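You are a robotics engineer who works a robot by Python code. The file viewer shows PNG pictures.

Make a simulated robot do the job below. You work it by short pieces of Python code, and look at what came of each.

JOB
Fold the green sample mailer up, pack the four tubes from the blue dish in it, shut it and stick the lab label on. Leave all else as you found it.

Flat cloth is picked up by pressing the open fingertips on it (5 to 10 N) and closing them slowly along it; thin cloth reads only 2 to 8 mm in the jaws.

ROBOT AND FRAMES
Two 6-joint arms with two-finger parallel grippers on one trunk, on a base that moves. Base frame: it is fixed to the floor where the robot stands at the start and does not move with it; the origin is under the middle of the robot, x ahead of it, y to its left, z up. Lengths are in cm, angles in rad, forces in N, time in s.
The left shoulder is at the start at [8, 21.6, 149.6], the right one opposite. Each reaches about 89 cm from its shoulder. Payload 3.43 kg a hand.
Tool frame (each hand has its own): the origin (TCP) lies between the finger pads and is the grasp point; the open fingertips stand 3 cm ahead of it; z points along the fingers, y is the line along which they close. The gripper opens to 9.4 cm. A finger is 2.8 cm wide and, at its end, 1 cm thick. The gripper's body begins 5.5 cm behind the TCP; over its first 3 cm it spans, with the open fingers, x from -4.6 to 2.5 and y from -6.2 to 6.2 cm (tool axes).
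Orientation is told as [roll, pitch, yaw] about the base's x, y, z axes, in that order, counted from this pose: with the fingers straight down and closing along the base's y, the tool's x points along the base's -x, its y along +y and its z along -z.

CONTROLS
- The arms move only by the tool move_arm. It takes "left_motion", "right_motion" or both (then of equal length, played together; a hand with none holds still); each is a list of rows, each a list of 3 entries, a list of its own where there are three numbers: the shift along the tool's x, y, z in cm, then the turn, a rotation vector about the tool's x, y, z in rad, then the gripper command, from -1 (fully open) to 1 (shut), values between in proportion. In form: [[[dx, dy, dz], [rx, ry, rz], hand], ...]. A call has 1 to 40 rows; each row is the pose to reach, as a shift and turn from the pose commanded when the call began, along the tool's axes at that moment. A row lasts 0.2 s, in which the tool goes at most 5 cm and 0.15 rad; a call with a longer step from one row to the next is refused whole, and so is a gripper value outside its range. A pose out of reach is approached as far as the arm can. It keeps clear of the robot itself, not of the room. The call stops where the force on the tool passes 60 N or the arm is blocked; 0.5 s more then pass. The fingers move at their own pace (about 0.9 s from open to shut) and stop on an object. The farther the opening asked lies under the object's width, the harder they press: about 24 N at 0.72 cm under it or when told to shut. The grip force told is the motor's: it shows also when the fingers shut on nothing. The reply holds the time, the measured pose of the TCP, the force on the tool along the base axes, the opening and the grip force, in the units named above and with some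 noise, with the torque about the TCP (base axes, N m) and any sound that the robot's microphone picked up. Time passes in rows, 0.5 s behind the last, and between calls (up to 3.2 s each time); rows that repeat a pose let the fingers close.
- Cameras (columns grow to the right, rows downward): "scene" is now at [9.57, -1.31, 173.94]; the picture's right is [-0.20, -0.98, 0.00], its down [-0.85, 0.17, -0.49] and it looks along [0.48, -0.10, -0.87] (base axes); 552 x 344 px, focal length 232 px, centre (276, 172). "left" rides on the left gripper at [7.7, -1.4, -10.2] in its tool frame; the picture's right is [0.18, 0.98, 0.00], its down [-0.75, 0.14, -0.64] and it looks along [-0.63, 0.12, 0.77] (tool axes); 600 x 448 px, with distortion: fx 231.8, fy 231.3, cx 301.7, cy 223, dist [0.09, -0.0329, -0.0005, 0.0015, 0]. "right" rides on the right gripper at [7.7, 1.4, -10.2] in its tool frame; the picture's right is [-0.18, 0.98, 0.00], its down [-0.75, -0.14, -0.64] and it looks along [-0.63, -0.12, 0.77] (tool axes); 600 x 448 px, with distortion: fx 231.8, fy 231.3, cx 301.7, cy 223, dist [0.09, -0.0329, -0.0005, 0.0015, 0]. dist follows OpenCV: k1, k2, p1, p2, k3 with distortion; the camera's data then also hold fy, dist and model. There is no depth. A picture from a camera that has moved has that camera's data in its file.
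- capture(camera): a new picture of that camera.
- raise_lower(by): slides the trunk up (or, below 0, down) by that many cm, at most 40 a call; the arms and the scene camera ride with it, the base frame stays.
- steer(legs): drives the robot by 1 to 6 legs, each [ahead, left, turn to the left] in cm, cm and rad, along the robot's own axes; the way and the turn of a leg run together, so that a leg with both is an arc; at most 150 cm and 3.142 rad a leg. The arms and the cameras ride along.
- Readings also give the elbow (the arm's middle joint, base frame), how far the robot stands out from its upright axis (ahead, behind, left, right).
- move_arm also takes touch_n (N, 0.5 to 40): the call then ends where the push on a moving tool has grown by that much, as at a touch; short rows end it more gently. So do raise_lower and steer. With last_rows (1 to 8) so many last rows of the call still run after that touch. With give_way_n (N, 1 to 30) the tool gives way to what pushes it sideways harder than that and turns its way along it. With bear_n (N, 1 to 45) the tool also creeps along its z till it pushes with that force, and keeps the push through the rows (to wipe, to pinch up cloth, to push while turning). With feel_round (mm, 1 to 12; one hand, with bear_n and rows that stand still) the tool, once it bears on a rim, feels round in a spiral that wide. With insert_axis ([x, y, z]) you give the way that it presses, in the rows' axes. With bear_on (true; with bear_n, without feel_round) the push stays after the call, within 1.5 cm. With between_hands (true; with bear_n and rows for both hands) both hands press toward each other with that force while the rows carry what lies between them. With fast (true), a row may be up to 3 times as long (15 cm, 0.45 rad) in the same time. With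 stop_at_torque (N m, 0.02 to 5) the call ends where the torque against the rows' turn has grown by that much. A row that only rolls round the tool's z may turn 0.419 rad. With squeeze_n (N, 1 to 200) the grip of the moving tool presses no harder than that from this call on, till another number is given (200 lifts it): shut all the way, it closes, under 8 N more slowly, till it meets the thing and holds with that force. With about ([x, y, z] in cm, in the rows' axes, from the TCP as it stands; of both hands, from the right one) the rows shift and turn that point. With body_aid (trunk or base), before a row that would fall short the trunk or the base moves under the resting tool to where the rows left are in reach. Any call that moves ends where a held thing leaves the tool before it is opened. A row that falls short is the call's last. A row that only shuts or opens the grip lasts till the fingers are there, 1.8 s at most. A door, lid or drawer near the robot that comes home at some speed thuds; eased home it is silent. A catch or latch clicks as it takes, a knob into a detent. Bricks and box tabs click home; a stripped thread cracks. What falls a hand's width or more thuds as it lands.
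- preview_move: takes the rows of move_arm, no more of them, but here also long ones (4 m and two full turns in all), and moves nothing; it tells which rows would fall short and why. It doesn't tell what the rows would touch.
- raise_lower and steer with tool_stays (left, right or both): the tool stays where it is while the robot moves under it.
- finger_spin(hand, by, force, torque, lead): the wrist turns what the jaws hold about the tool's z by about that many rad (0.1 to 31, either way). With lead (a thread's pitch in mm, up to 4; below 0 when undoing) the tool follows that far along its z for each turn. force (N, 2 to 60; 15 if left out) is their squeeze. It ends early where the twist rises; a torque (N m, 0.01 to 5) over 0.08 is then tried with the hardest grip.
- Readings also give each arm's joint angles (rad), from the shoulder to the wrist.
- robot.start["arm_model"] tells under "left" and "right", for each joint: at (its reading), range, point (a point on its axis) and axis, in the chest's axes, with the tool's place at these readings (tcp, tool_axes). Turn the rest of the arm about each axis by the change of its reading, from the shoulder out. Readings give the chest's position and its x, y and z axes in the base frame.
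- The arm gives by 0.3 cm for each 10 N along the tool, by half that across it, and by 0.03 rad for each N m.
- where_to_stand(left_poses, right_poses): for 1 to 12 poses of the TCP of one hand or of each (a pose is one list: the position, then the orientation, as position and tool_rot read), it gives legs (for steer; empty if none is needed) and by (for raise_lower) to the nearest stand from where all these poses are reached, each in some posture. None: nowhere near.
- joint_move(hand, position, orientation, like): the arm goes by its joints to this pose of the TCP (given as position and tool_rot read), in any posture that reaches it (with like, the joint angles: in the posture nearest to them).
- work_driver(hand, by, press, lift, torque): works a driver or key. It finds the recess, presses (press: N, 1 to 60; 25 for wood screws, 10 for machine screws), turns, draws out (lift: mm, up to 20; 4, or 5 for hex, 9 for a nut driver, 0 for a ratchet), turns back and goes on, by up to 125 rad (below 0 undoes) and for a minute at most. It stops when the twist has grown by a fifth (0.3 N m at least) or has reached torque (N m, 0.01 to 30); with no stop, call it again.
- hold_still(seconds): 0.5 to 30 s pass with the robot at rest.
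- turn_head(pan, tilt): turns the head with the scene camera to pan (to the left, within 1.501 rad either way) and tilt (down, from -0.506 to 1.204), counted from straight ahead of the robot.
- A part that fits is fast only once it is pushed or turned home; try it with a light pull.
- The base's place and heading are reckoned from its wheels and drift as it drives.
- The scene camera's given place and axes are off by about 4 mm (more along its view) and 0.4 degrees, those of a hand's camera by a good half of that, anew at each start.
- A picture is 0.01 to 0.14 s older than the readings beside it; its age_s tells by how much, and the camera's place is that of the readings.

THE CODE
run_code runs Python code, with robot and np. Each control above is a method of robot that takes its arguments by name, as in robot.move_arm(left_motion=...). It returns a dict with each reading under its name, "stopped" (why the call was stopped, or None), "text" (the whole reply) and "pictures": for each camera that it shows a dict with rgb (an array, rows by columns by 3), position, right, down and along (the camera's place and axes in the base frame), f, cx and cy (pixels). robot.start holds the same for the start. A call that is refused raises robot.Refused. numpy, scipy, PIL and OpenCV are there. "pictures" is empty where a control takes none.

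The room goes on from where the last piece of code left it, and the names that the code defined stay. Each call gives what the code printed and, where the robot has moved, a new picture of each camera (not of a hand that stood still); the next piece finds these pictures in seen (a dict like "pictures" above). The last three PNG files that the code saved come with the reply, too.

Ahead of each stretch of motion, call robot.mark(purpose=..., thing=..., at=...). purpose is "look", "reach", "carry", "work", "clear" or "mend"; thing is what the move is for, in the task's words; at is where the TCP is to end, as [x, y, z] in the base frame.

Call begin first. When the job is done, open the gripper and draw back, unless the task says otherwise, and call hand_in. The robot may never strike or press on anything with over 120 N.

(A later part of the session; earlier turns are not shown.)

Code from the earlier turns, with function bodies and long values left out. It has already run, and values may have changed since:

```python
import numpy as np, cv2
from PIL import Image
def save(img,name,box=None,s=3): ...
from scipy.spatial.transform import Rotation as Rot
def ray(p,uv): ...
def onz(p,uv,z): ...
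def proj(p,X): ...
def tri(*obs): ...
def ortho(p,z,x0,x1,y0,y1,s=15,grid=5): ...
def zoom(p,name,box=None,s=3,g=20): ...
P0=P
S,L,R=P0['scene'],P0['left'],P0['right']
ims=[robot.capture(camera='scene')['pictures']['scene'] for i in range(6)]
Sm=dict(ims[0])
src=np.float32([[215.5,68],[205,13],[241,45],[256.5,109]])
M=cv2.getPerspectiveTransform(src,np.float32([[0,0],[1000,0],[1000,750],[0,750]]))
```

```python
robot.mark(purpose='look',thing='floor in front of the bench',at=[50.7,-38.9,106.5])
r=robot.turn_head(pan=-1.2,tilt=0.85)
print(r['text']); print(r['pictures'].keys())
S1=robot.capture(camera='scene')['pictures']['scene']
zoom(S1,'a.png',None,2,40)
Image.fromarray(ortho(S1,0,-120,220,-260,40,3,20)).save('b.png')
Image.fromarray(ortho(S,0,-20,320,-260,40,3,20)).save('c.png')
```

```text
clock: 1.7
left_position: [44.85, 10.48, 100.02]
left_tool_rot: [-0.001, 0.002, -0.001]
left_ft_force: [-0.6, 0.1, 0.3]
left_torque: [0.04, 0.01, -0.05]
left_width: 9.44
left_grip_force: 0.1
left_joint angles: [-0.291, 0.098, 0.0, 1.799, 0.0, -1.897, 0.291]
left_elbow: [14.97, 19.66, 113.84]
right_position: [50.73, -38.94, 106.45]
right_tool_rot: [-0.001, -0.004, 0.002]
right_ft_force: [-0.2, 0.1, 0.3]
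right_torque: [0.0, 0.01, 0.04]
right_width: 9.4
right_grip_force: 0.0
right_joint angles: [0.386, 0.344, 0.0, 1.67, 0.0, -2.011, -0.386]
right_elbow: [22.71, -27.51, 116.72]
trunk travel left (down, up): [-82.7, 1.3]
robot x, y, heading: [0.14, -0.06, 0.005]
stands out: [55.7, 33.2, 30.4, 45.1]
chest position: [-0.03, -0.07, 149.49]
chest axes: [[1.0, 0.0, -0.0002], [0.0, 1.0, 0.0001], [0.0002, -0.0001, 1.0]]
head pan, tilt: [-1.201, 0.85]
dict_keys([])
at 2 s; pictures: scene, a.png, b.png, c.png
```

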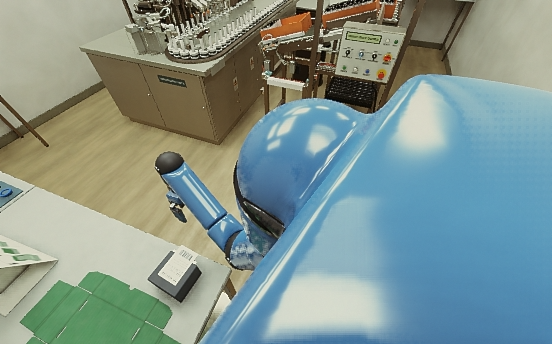

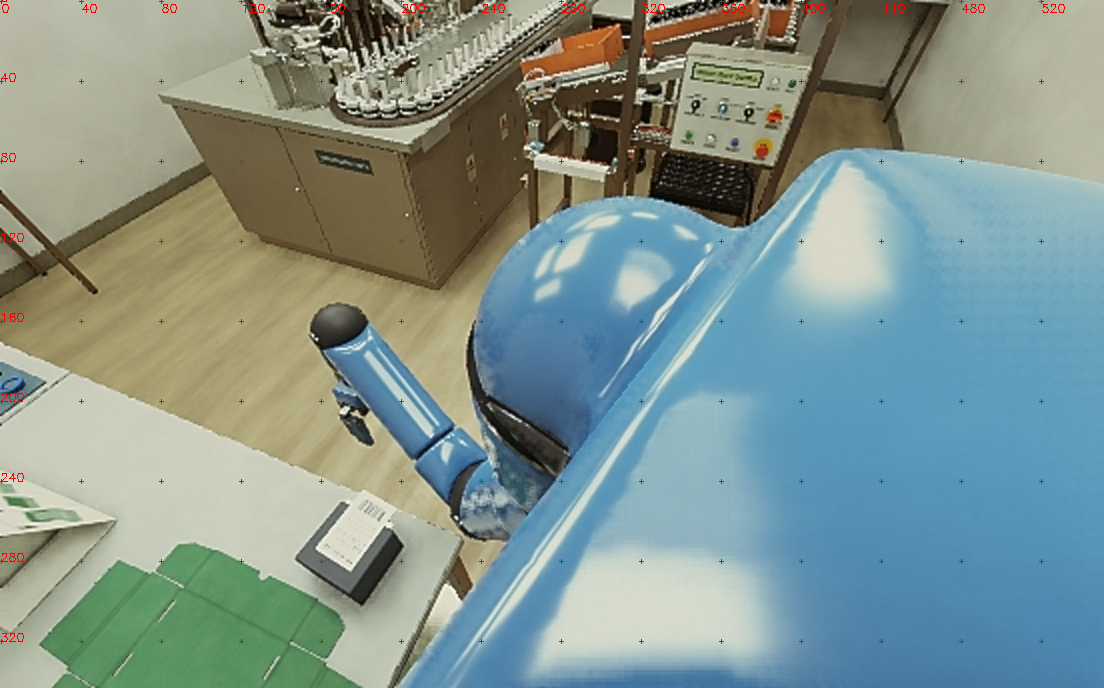

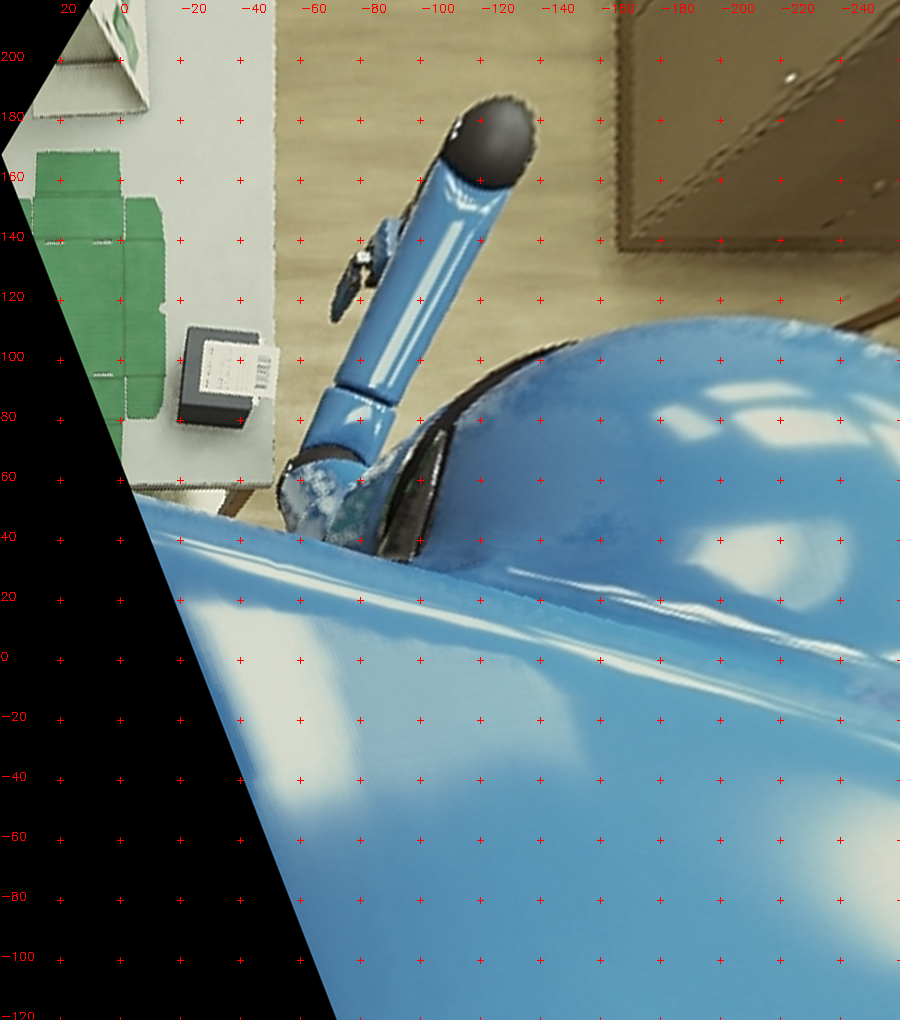

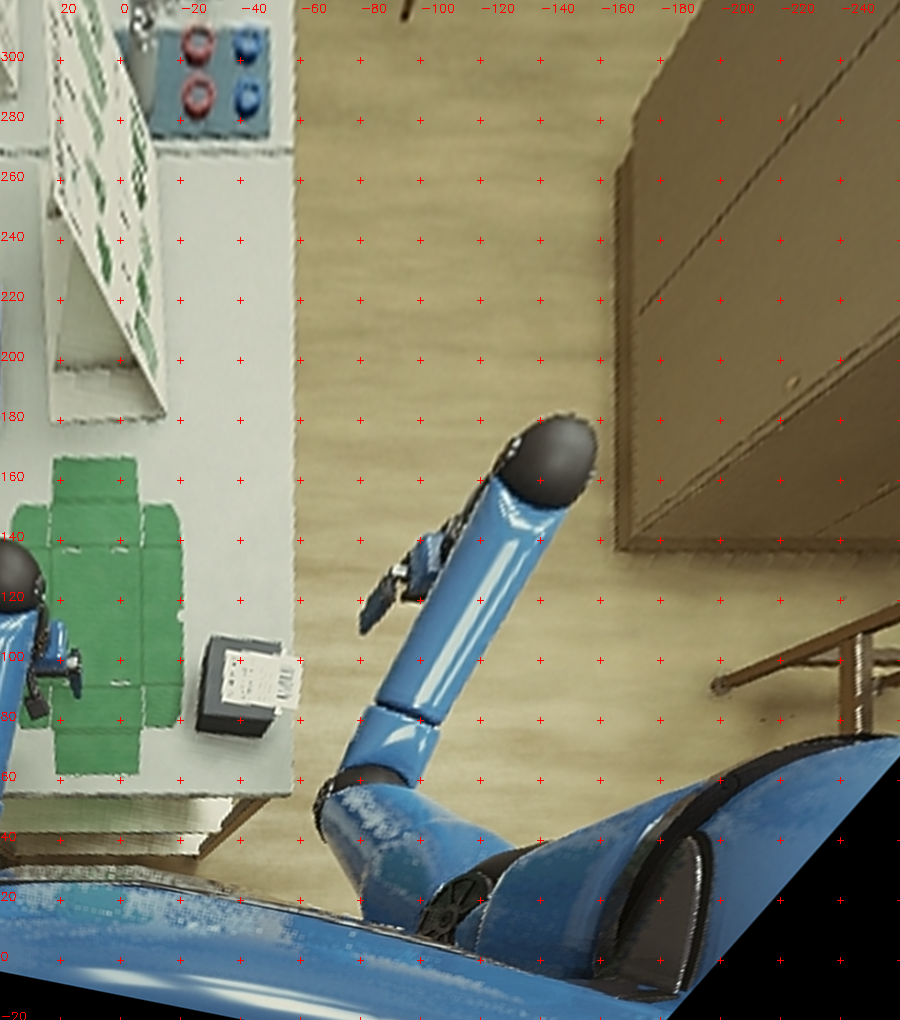

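```python
R0=np.diag([-1.,1,-1])
def RPY(r): return Rot.from_euler('xyz',r).as_matrix()@R0
def toRPY(R): return Rot.from_matrix(R@R0).as_euler('xyz')
def rv(v): return Rot.from_rotvec(v).as_matrix()
last=r
def pose(h): return np.array(last[h+'_position'],float),RPY(last[h+'_tool_rot'])
AM=robot.start['arm_model']
JI=[0,1,3,4,5,6]
def fk(h,q):
    m=AM[h];Rm=np.eye(3);t=np.zeros(3);pts=[];axs=[]
    for k,i in enumerate(JI):
        p=np.array(m['point'][i]);a=np.array(m['axis'][i]);a=a/np.linalg.norm(a)
        pts.append(Rm@p+t);axs.append(Rm@a)
        Q=rv(a*(q[k]-m['at'][i])); t=t+Rm@(p-Q@p); Rm=Rm@Q
    return Rm@np.array(m['tcp'])+t, Rm@np.array(m['tool_axes']).T, np.array(pts),np.array(axs)
LIM={h:np.array([AM[h]['range'][i] for i in JI]) for h in AM}
def ik(h,p,R,q0,ch=None,it=60):
    c,C=ch if ch is not None else chest()
    pl=C.T@(np.array(p)-c);Rl=C.T@R;q=np.array(q0,float)
    for n in range(it):
        t,T,pts,axs=fk(h,q)
        e=np.r_[pl-t,25*Rot.from_matrix(Rl@T.T).as_rotvec()]
        if np.linalg.norm(e)<.02:break
        J=np.r_[np.cross(axs,t-pts).T,25*axs.T]
        dq=J.T@np.linalg.solve(J@J.T+2.0*np.eye(6),e); dq*=min(1,.3/np.abs(dq).max())
        q=np.clip(q+dq,LIM[h][:,0],LIM[h][:,1])
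    return q,np.linalg.norm(e),pts@C.T+c
def chest(): return np.array(last['chest position']),np.array(last['chest axes']).T
def qnow(h): return np.array(last[h+'_joint angles'])[JI]
def show(r,hs=('left','right')):
    print('t',r['clock'],'stopped',r['stopped'],'base',r['robot x, y, heading'],'chest',r['chest position'])
    for h in hs: print(h,r[h+'_position'],r[h+'_tool_rot'],'F',r[h+'_ft_force'],'T',r[h+'_torque'],'w',r[h+'_width'],'g',r[h+'_grip_force'],'q',r[h+'_joint angles'])
    known=('clock','left_','right_','trunk travel','robot x','stands out','chest','head pan')
    for l in r['text'].split('\n'):
        if not l.startswith(known): print('>>',l)
GR={'left':-1.,'right':-1.}
def g_of(w): return float(np.clip(1-2*w/9.4,-1,1))
def interp(p0,Ra,g0,wps,step=3.5,rstep=.13):
    # wps: (p,R,g[,n]) ; returns list per segment
    out=[]
    for w in wps:
        p,Rb,g=np.array(w[0],float),w[1],w[2]
        v=Rot.from_matrix(Ra.T@Rb).as_rotvec()
        n=max(1,int(np.ceil(np.linalg.norm(p-p0)/step-1e-6)),int(np.ceil(np.linalg.norm(v)/rstep-1e-6)),w[3] if len(w)>3 else 1)
        out+=[(p0+(p-p0)*k/n,Ra@rv(v*k/n),g0+(g-g0)*k/n) for k in range(1,n+1)]
        p0,Ra,g0=p,Rb,g
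    return out
CMD={}
def cmd(h): return CMD[h] if h in CMD else pose(h)
def path(h,wps,**k):
    p,R=cmd(h); return interp(p,R,GR[h],wps,**k)
def rows(h,pl):
    p,R=cmd(h)
    return [[(R.T@(a-p)).round(4).tolist(),Rot.from_matrix(R.T@B).as_rotvec().round(5).tolist(),float(np.clip(g,-1,1))] for a,B,g in pl]
HIST=[]
def go(left=None,right=None,quiet=False,**kw):
    global last
    d={h:list(pl) for h,pl in (('left',left),('right',right)) if pl}
    n=max(len(v) for v in d.values())
    for v in d.values(): v+= [v[-1]]*(n-len(v))
    r=robot.move_arm(**{h+'_motion':rows(h,v) for h,v in d.items()},**kw); last=r; HIST.append(r)
    for h,v in d.items():
        GR[h]=v[-1][2]
        if r['stopped'] or 'bear_n' in kw or 'give_way_n' in kw: CMD.pop(h,None)
        else:
            CMD[h]=(v[-1][0],v[-1][1])
            f=np.linalg.norm(r[h+'_ft_force']); e=np.linalg.norm(v[-1][0]-pose(h)[0])
            if f<2.5 or e>1: CMD.pop(h,None)
            if e>.4: print('!!',h,'off by',(pose(h)[0]-v[-1][0]).round(2))
    if not quiet: show(r,tuple(d))
    return r
def prev(left=None,right=None):
    d={h:list(pl) for h,pl in (('left',left),('right',right)) if pl}
    n=max(len(v) for v in d.values())
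    for v in d.values(): v+= [v[-1]]*(n-len(v))
    print(n,'rows:',robot.preview_move(**{h+'_motion':rows(h,v) for h,v in d.items()})['text'])
def cap(c): return robot.capture(camera=c)['pictures'][c]
for h in AM:
    t,T,_,_=fk(h,qnow(h));c,C=chest();print(C@t+c,pose(h)[0])
for h in ('left','right'):
  for yaw in (0.6,1.2,1.57):
    for pit in (0,-0.5,-0.9):
      r_=robot.where_to_stand(**{h+'_poses':[[110,27,91,0,pit,yaw]]}); print(h,yaw,pit,r_['text'].replace('\n',' '))
r_=robot.where_to_stand(left_poses=[[50,3,95,0,0,1.57],[50,12,95,0,0,1.57]],right_poses=[[72,3,95,0,0,1.57],[72,12,95,0,0,1.57]]);print(r_['text'])
print(tri((S,(215.5,68)),(S1,(0,238))))
```

```text
[44.81986846 10.45997075 99.98212245] [ 44.85  10.48 100.02]
[ 50.5962335  -38.95719107 106.41014035] [ 50.73 -38.94 106.45]
left 0.6 0 legs: None by: None
left 0.6 -0.5 legs: None by: None
left 0.6 -0.9 legs: [[82.5, -60.0, 0.0]] by: -40.0
left 1.2 0 legs: None by: None
left 1.2 -0.5 legs: [[90.0, -60.0, 0.0]] by: -40.0
left 1.2 -0.9 legs: [[82.5, -60.0, 0.0]] by: -30.0
left 1.57 0 legs: None by: None
left 1.57 -0.5 legs: [[97.5, -60.0, 0.0]] by: -40.0
left 1.57 -0.9 legs: [[82.5, -60.0, 0.0]] by: -40.0
right 0.6 0 legs: None by: None
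right 0.6 -0.5 legs: None by: None
right 0.6 -0.9 legs: None by: None
right 1.2 0 legs: None by: None
right 1.2 -0.5 legs: None by: None
right 1.2 -0.9 legs: None by: None
right 1.57 0 legs: None by: None
right 1.57 -0.5 legs: None by: None
right 1.57 -0.9 legs: None by: None
legs: None
by: None
(array([-61.88,  -7.94, 225.13]), [0.38, 0.38])
at 2 s; pictures: scene
```

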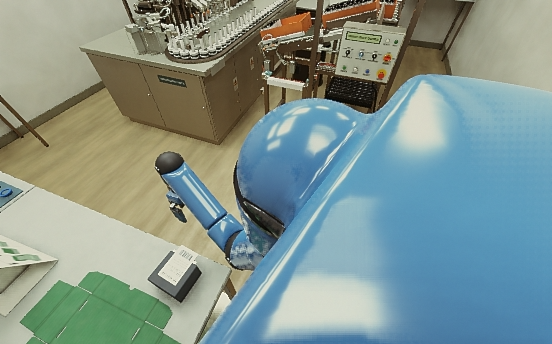

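```python
o,d=ray(S,(215.5,68));print('card top corner',o+d*(92.9-o[0])/d[0])
lp=path('left',[([45,16,110],RPY([0,0,0]),-1)])
rp=path('right',[([46,-37,117],RPY([0,-1.0,-0.45]),-1)])
prev(lp,rp)
robot.mark(purpose='reach',thing='green sample mailer (hands up for the drive)',at=[45,16,110])
go(lp,rp)
robot.mark(purpose='reach',thing='green sample mailer (from the front of the bench)',at=[42,-30,110])
dx,dy=61,-25
k=2/np.pi
last=robot.steer(legs=[[-2,-52,0],[(dx+dy)/(2*k),(dy-dx)/(2*k),1.566]]);show(last)
robot.mark(purpose='look',thing='green sample mailer',at=last['right_position'])
last=robot.turn_head(pan=-0.15,tilt=0.9)
```

```text
card top corner [ 92.9          6.27129942 114.7589161 ]
9 rows: left hand would fall short: row 2, 3, 4, 5, 6, 7, 8, 9 (row 2: joint 5 at its end (1 is at the shoulder); short by 1.4 cm and 0.0 rad; no clear posture reaches the last pose from here; it does with the base -14.1 cm ahead and 14.1 to the left; it does with the tool turned by [0.0, -0.262, 0.0] rad about the base axes; with body_aid the robot looks for a place from which the rows are in reach)
!! left off by [-0.18 -3.24 -6.32]
!! right off by [ 3.56 -1.48 -8.07]
t 2.5 stopped None base [0.13, -0.05, 0.005] chest [-0.17, 0.12, 149.61]
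left [44.82, 12.76, 103.68] [-0.002, 0.002, -0.001] F [-0.1, -0.5, 0.8] T [0.01, 0.03, 0.0] w 9.44 g 0.1 q [-0.237, 0.11, 0.0, 1.904, 0.0, -2.014, 0.237]
right [49.56, -38.48, 108.93] [-0.048, -0.226, -0.085] F [-0.2, -0.4, 1.2] T [0.01, -0.02, -0.01] w 9.4 g 0.1 q [0.398, 0.218, 0.0, 1.916, 0.026, -1.908, -0.295]
>> left hand out of reach, approached as far as the arm can: row 2 (row 2: joint 5 at its end (1 is at the shoulder); short by 1.4 cm and 0.0 rad)
>> left joints allow a turn about the tool's z of: [3.142, -2.618]
>> right joints allow a turn about the tool's z of: [3.142, -2.618]
t 10.4 stopped None base [58.37, -77.04, 1.557] chest [58.56, -76.73, 149.52]
left [46.66, -31.68, 103.77] [0.001, 0.003, 1.555] F [0.3, 0.8, 0.0] T [0.0, -0.03, 0.01] w 9.44 g 0.0 q [-0.237, 0.11, 0.0, 1.904, 0.0, -2.014, 0.237]
right [97.83, -27.86, 108.77] [-0.045, -0.219, 1.47] F [0.4, -0.5, 0.2] T [-0.03, 0.0, 0.0] w 9.4 g 0.0 q [0.398, 0.218, 0.0, 1.915, 0.026, -1.909, -0.297]
>> cut short: leg 2
at 12 s; pictures: scene, right, left
```

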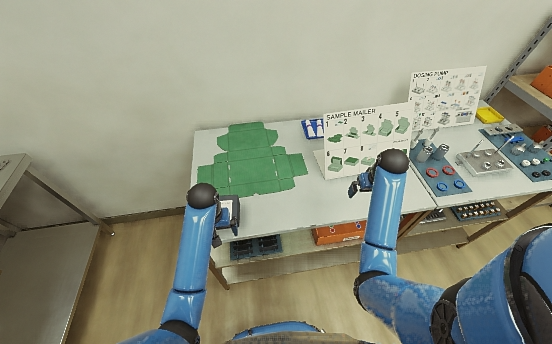

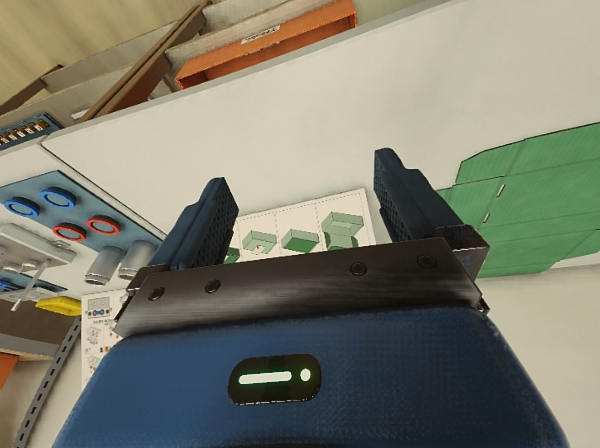

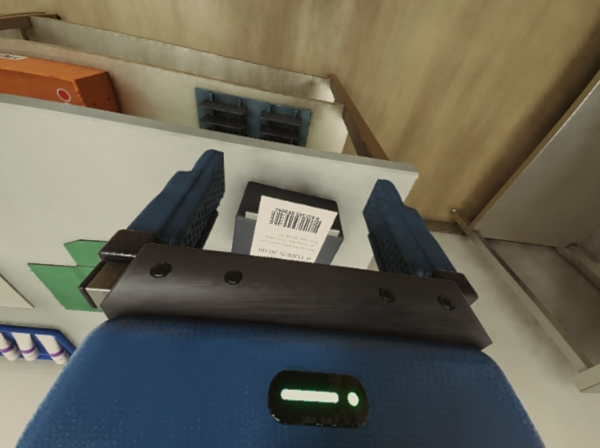

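```python
_go=go
def go(left=None,right=None,force=False,**kw):
    d={h:list(pl) for h,pl in (('left',left),('right',right)) if pl}
    n=max(len(v) for v in d.values())
    for v in d.values(): v+= [v[-1]]*(n-len(v))
    t=robot.preview_move(**{h+'_motion':rows(h,v) for h,v in d.items()})['text']
    if 'short' in t and not force: raise RuntimeError(t)
    return _go(left,right,**kw)
CMD.clear()
S2=seen['scene'];L2=seen['left'];R2=seen['right']
zoom(S2,'a.png',(290,80,440,190),7,0)
rp=path('right',[([101,-24,112],RPY([0,-1.0,1.2]),-1)])
prev(None,rp)
robot.mark(purpose='look',thing='folding card of the sample mailer',at=[101,-24,112])
go(None,rp)
R3=cap('right')
Image.fromarray(cv2.resize(R3['rgb'][0:280,100:500][::-1,::-1],None,fx=4,fy=4,interpolation=cv2.INTER_CUBIC)).save('b.png')
```

```text
7 rows: every row is in reach
t 14.0 stopped None base [58.36, -77.05, 1.557] chest [58.43, -76.84, 149.63]
right [101.14, -24.05, 112.01] [0.0, -1.002, 1.197] F [0.1, 0.2, -0.2] T [0.02, 0.02, -0.02] w 9.4 g 0.1 q [0.449, -0.042, 0.0, 2.046, 0.091, -1.009, -0.098]
>> right joints allow a turn about the tool's z of: [2.967, -2.793]
at 14 s; pictures: scene, right, a.png, b.png
```

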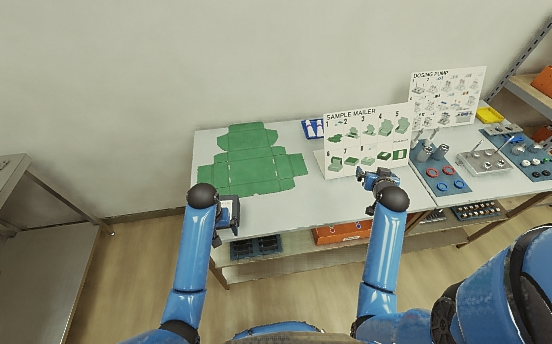

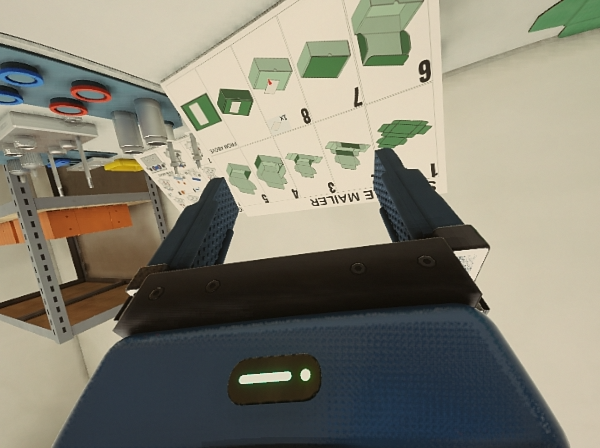

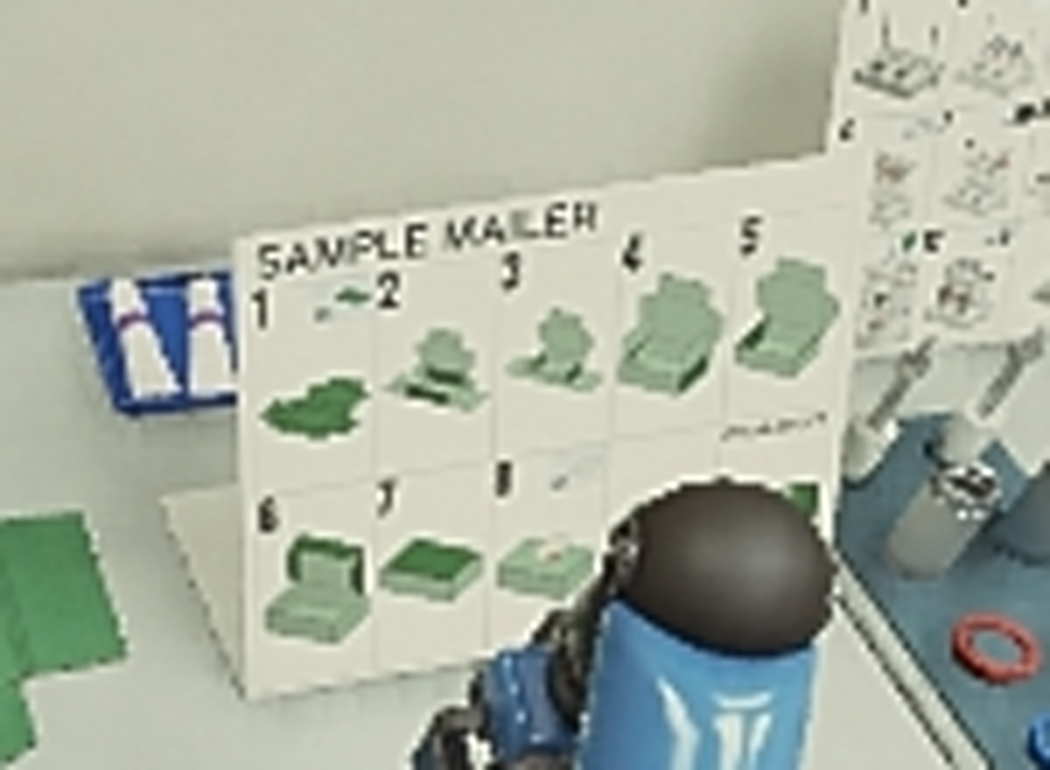

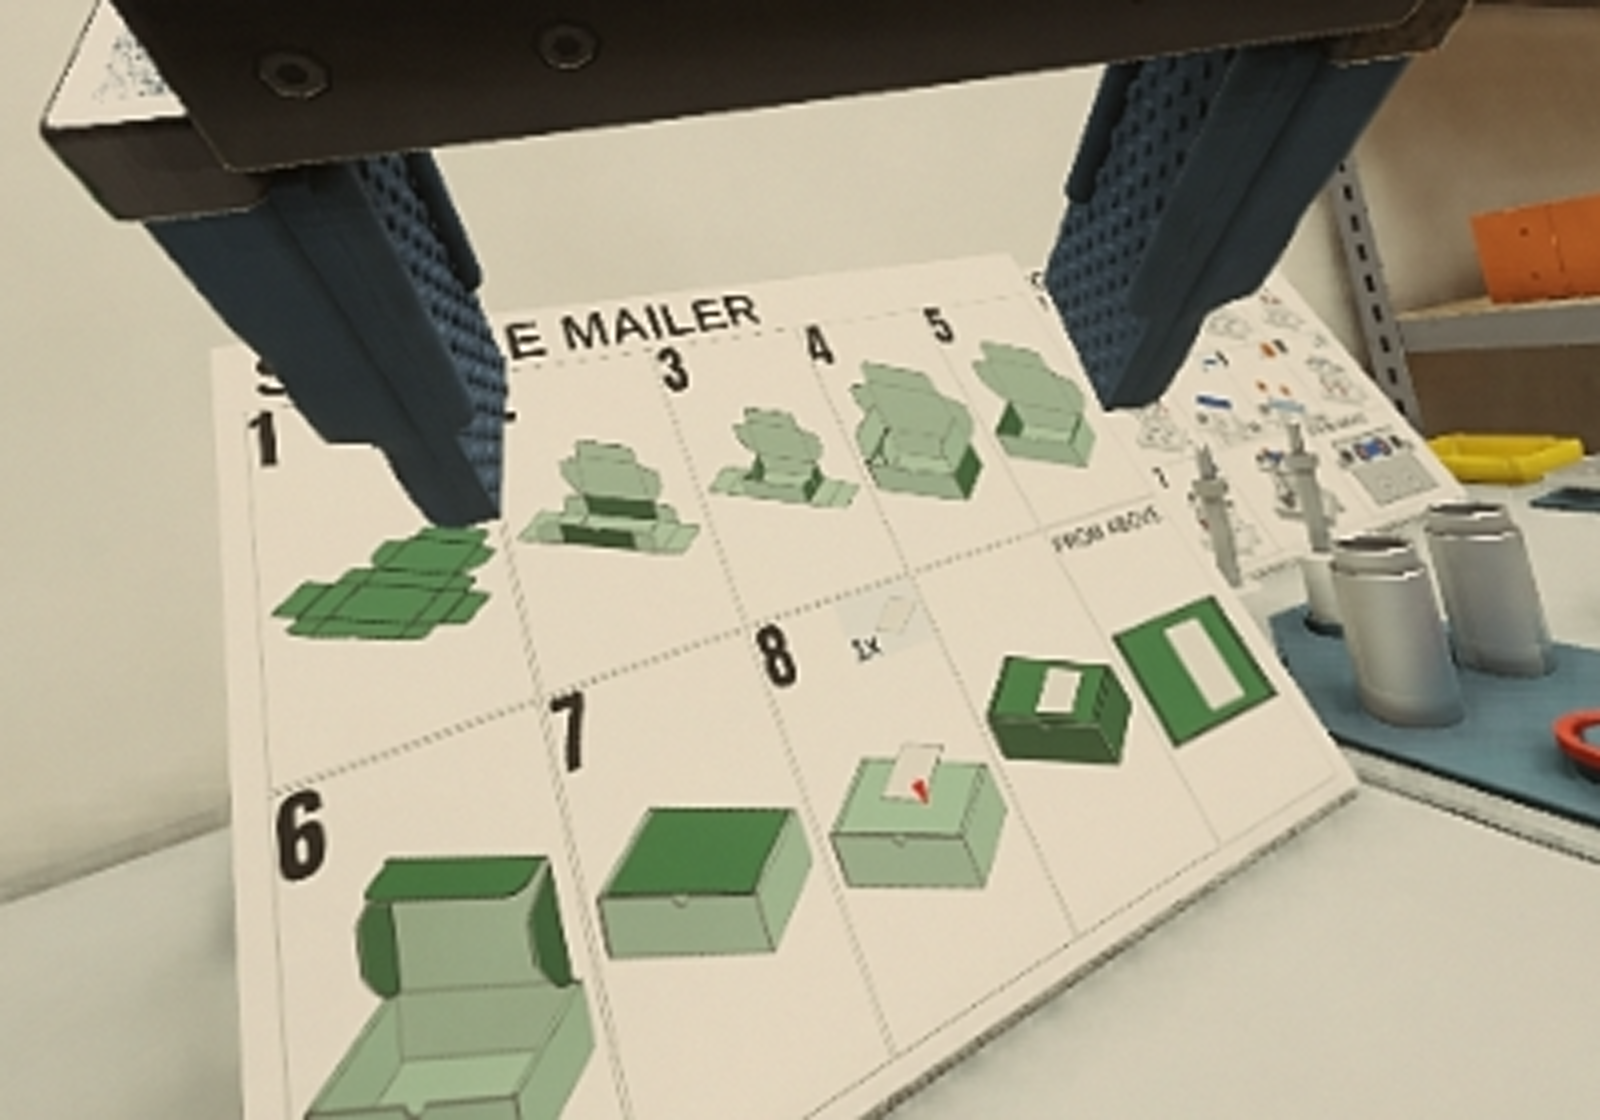

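```python
def avg(c,n=5):
    ims=[cap(c) for i in range(n)]; m=dict(ims[0]); m['rgb']=np.mean([i['rgb'] for i in ims],0).astype(np.uint8); return m
S3=avg('scene');R3=avg('right')
def ortho2(p,z,x0,x1,y0,y1,s=15,grid=5):
    xs=x0+(np.arange(int((x1-x0)*s))+.5)/s; ys=y1-(np.arange(int((y1-y0)*s))+.5)/s
    XX,YY=np.meshgrid(xs,ys)
    uv=proj(p,np.stack([XX.ravel(),YY.ravel(),np.full(XX.size,z)],-1)).astype(np.float32)
    im=cv2.remap(p['rgb'],uv[:,0].reshape(XX.shape),uv[:,1].reshape(XX.shape),cv2.INTER_CUBIC)
    if grid:
        for x in np.arange(np.ceil(x0/grid)*grid,x1,grid):
            c=int((x-x0)*s); cv2.putText(im,'%g'%x,(c,12),0,.4,(255,0,0),1)
            for y in np.arange(np.ceil(y0/grid)*grid,y1,grid): cv2.drawMarker(im,(c,int((y1-y)*s)),(255,0,0),0,6,1)
        for y in np.arange(np.ceil(y0/grid)*grid,y1,grid): cv2.putText(im,'%g'%y,(0,int((y1-y)*s)),0,.4,(255,0,0),1)
    return im
def sv(im,n): Image.fromarray(im).save(n)
sv(ortho2(S3,88.2,20,125,-45,50,11),'a.png')
# card, rectified
A=np.array([94.,-8.5,88.]);U=np.array([1,0.04,0]);V=np.array([0,.5,.866])
s=28;uu,vv=np.meshgrid(np.arange(-4,48,1/s),np.arange(35,-3,-1/s))
X=A+uu[...,None]*U+vv[...,None]*V
uv=proj(R3,X.reshape(-1,3)).astype(np.float32)
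sv(cv2.remap(R3['rgb'],uv[:,0].reshape(uu.shape),uv[:,1].reshape(uu.shape),cv2.INTER_CUBIC),'b.png')
zoom(R2,'c.png',(420,100,600,300),6,20)
```

```text
at 14 s; pictures: a.png, b.png, c.png
```

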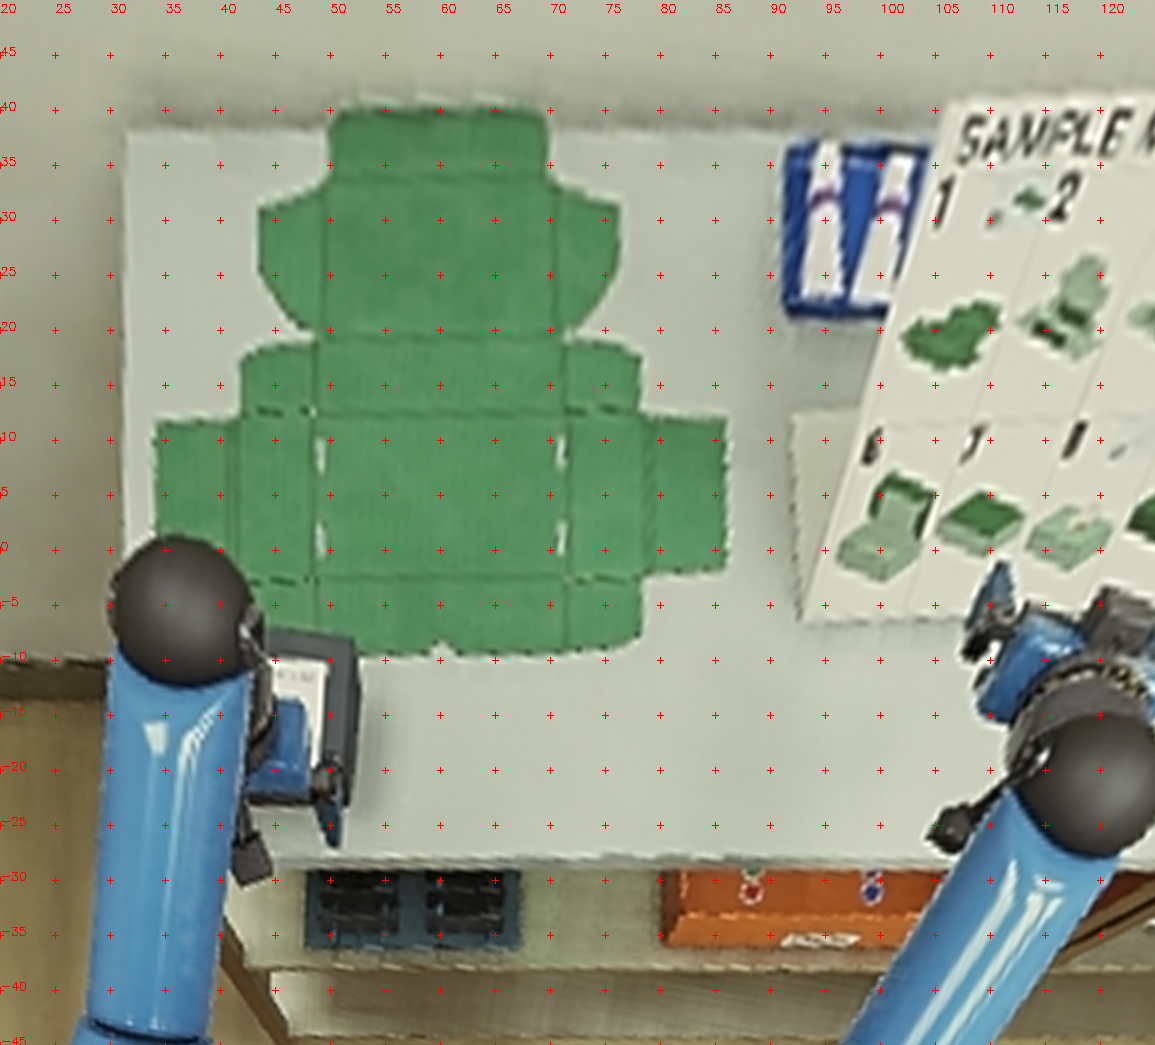

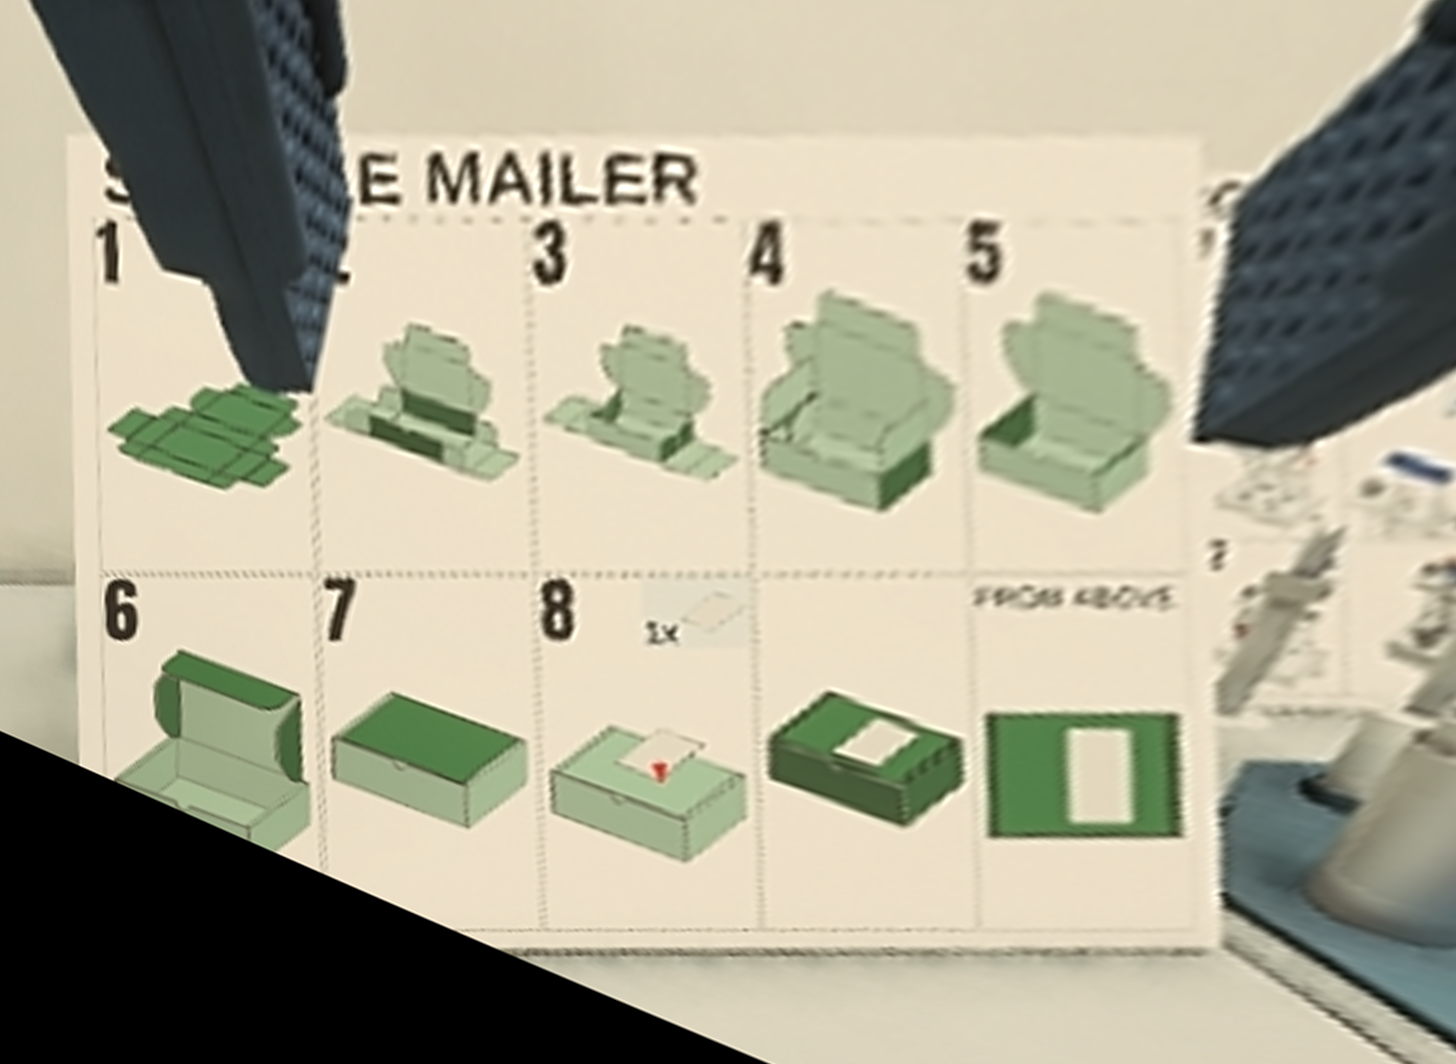

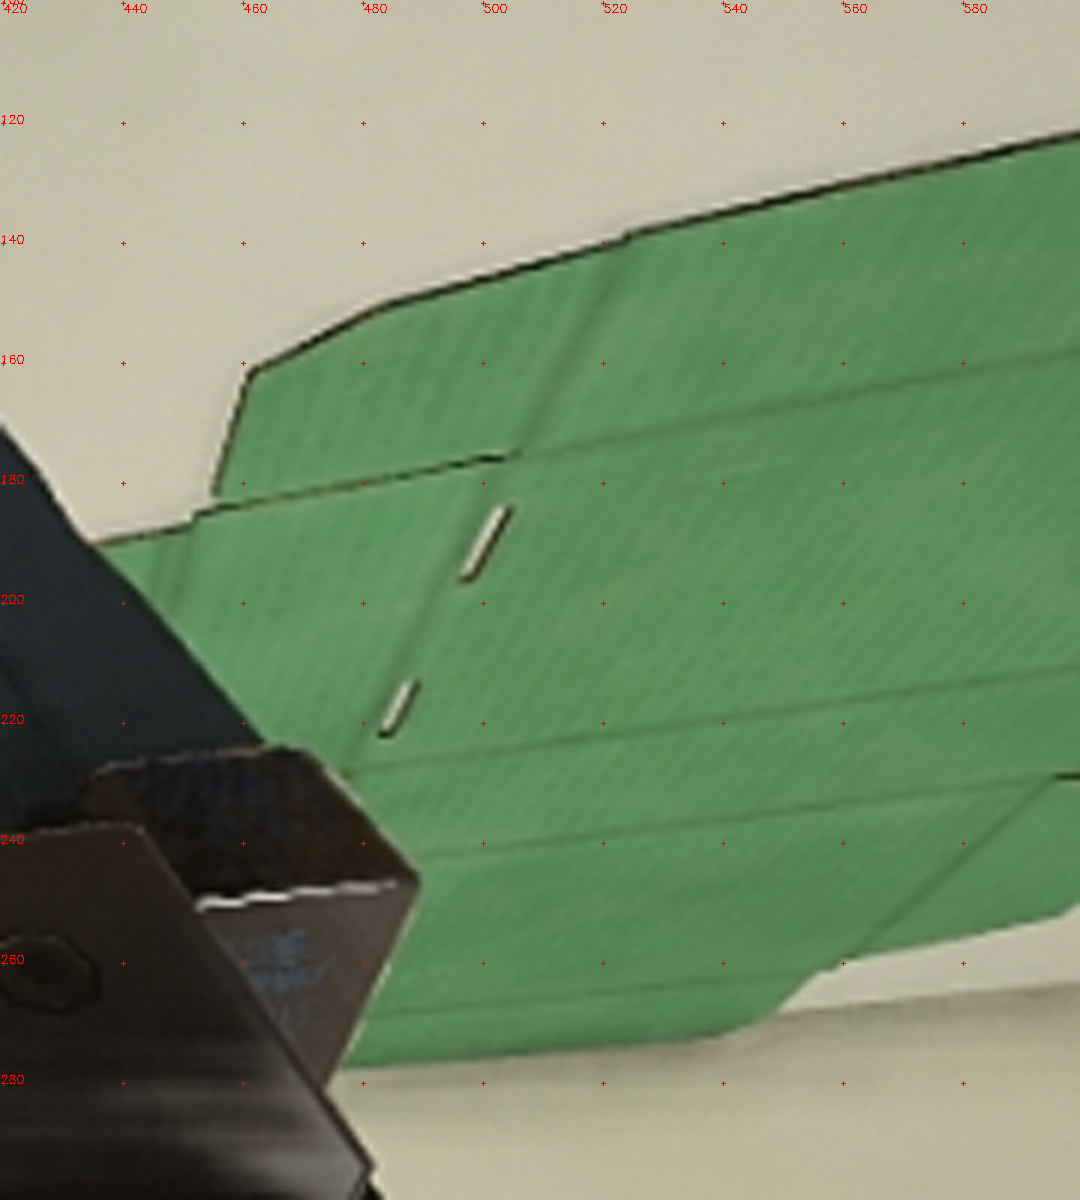

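```python
zoom(S3,'a.png',(180,180,380,344),6,10)
for z in (15,25,35,45): print(z,onz(S3,(280,322),z).round(1))
# finger outline in the pad plane
p,Rr=pose('left');Lc=avg('left')
def plane_view(cam,O,U,V,ur,vr,s=40):
    uu,vv=np.meshgrid(np.arange(ur[0],ur[1],1/s),np.arange(vr[1],vr[0],-1/s))
    X=O+uu[...,None]*U+vv[...,None]*V
    uv=proj(cam,X.reshape(-1,3)).astype(np.float32)
    im=cv2.remap(cam['rgb'],uv[:,0].reshape(uu.shape),uv[:,1].reshape(uu.shape),cv2.INTER_CUBIC)
    for a in range(int(np.ceil(ur[0])),int(ur[1])+1):
        cv2.putText(im,str(a),(int((a-ur[0])*s),12),0,.4,(255,0,0),1)
        for b in range(int(np.ceil(vr[0])),int(vr[1])+1): cv2.drawMarker(im,(int((a-ur[0])*s),int((vr[1]-b)*s)),(255,0,0),0,5,1)
    for b in range(int(np.ceil(vr[0])),int(vr[1])+1): cv2.putText(im,str(b),(0,int((vr[1]-b)*s)),0,.4,(255,0,0),1)
    return im
a=plane_view(Lc,p+Rr[:,1]*4.72,Rr[:,0],Rr[:,2],(-3,3),(-6,5),60)
b=plane_view(Lc,p+Rr[:,0]*1.2,Rr[:,1],Rr[:,2],(-9,9),(-6,5),60)
sv((np.clip((np.hstack([a,b])/255.)**.55,0,1)*255).astype(np.uint8),'b.png')
for y in (14,18,22,26):
    r_=robot.where_to_stand(left_poses=[[45,y,92,0,0,1.57]],right_poses=[[75,y,92,0,0,1.57]]);print(y,r_['text'].replace('\n',' '))
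print(last['stands out'])
```

```text
15 [ 64.7 -51.3  15. ]
25 [ 64.4 -52.2  25. ]
35 [ 64.1 -53.2  35. ]
45 [ 63.8 -54.1  45. ]
14 legs: None by: None
18 legs: None by: None
22 legs: None by: None
26 legs: None by: None
[58.5, 40.1, 34.6, 48.2]
at 14 s; pictures: scene, a.png, b.png
```

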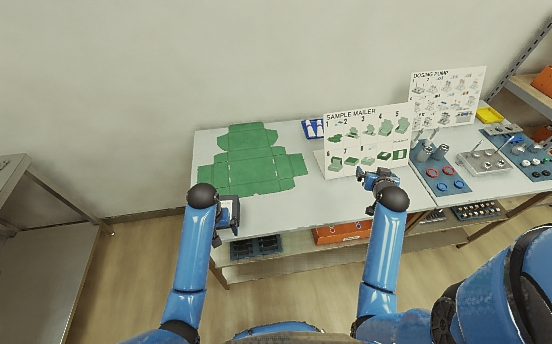

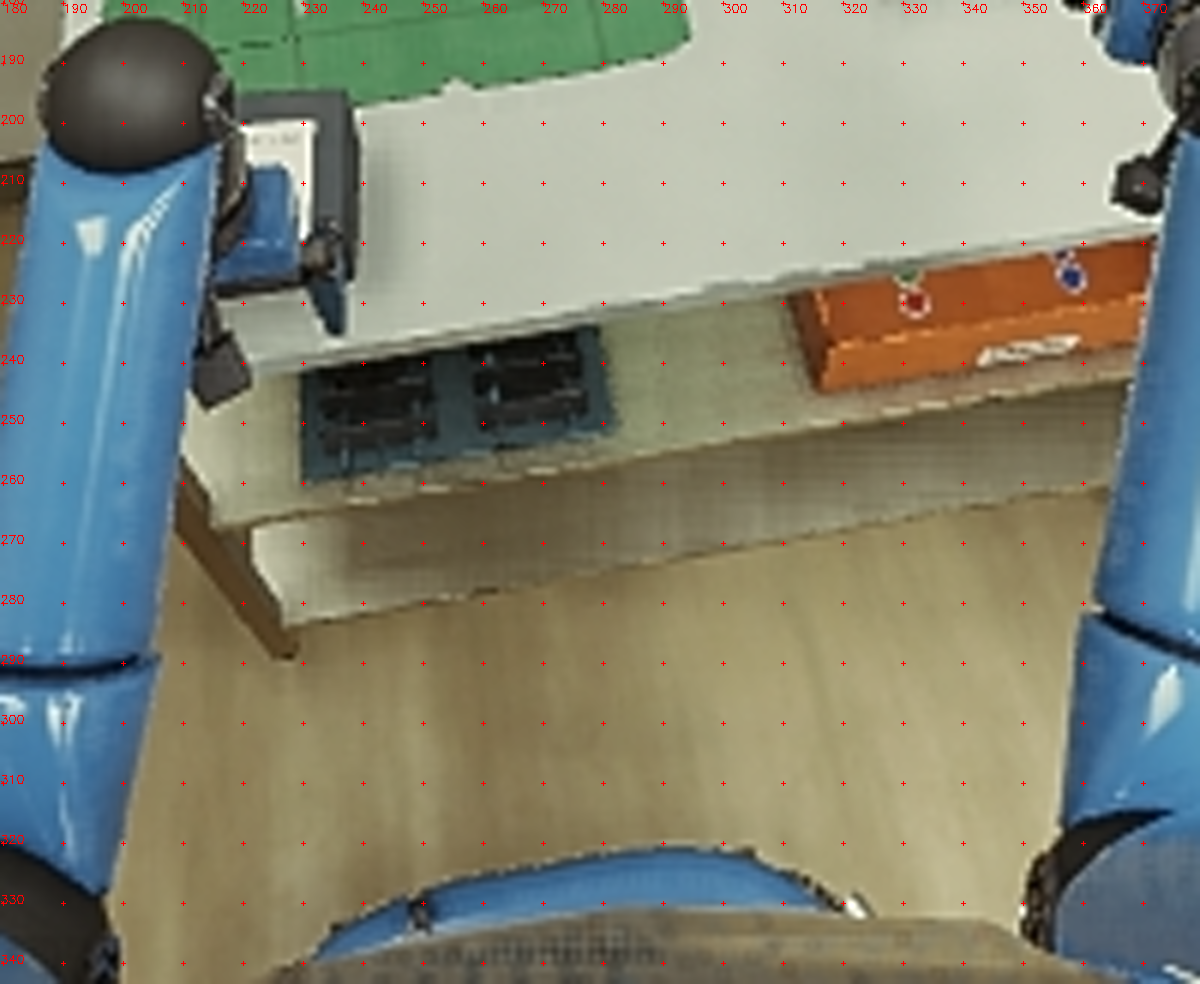

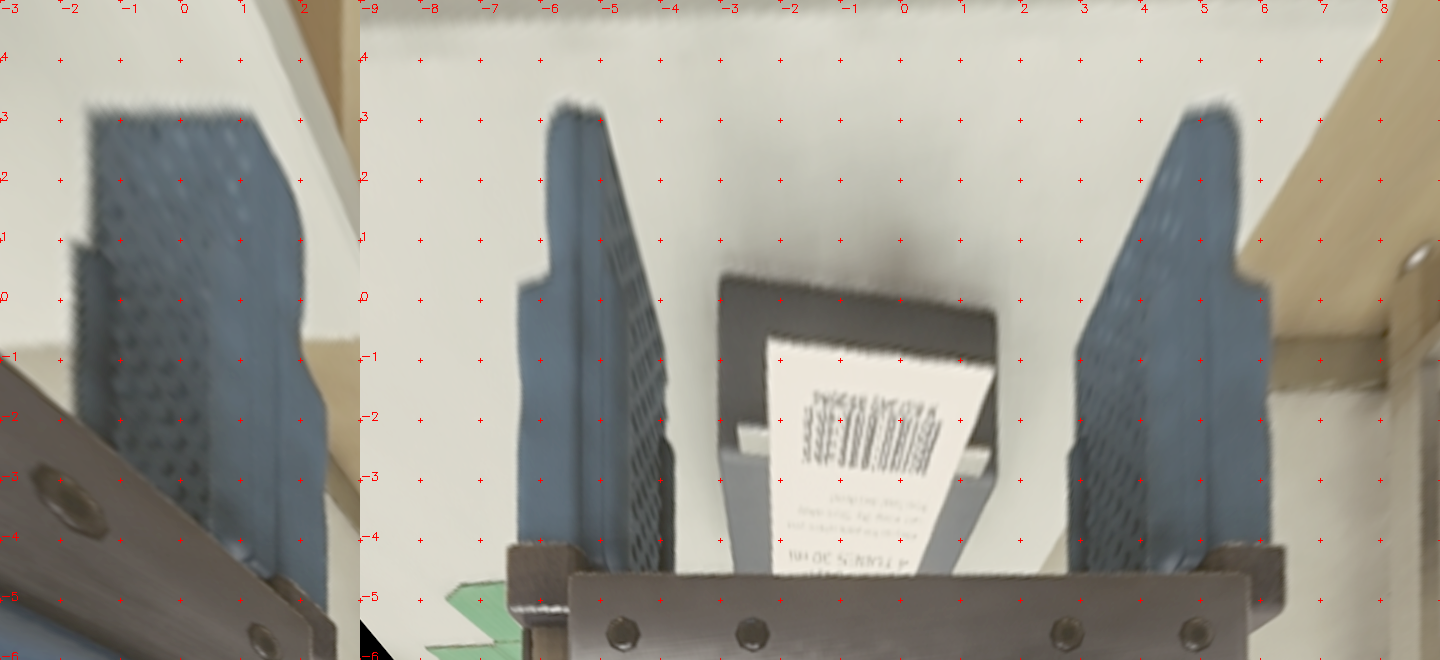

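```python
print(onz(S3,(227,289),0))
for y in (0,4,8,11,14,17,20,24,28):
    r_=robot.where_to_stand(right_poses=[[78,y,92,0,0,1.57]]);print(y,r_['text'].replace('\n',' '))
for y in (14,20,24,28,32):
    r_=robot.where_to_stand(right_poses=[[78,y,92,0,-.6,1.57]]);print(y,'tilt',r_['text'].replace('\n',' '))
```

```text
[ 32.60913784 -24.97166641   0.        ]
0 legs: [[15.0, 0.0, 0.0], [0.0, 0.0, 0.262]] by: -10.0
4 legs: [[15.0, 0.0, 0.0], [0.0, 0.0, 0.524]] by: -10.0
8 legs: [[15.0, -7.5, 0.0], [0.0, 0.0, 1.047]] by: -10.0
11 legs: [[15.0, 0.0, 0.0], [0.0, 0.0, 0.524]] by: -20.0
14 legs: [[15.0, 0.0, 0.0], [0.0, 0.0, 1.047]] by: -20.0
17 legs: [[15.0, -7.5, 0.0], [0.0, 0.0, 1.047]] by: -20.0
20 legs: [[15.0, -7.5, 0.0], [0.0, 0.0, 1.047]] by: -20.0
24 legs: None by: None
28 legs: None by: None
14 tilt legs: [[15.0, 0.0, 0.0], [0.0, 0.0, 0.262]] by: -20.0
20 tilt legs: [[15.0, 0.0, 0.0], [0.0, 0.0, 0.524]] by: -30.0
24 tilt legs: [[15.0, 0.0, 0.0], [0.0, 0.0, 1.047]] by: -30.0
28 tilt legs: [[15.0, -7.5, 0.0], [0.0, 0.0, 1.047]] by: -40.0
32 tilt legs: [[15.0, -7.5, 0.0], [0.0, 0.0, 1.047]] by: -40.0
at 14 s; pictures: scene
```

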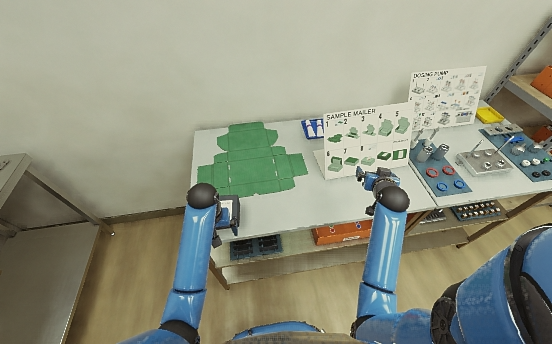

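```python
from matplotlib.path import Path as MP
```

```text
Traceback (most recent call last):
  File "code13", line 2, in <module>
    from matplotlib.path import Path as MP
ModuleNotFoundError: No module named 'matplotlib'
at 14 s; pictures: none, as the robot has not moved
```

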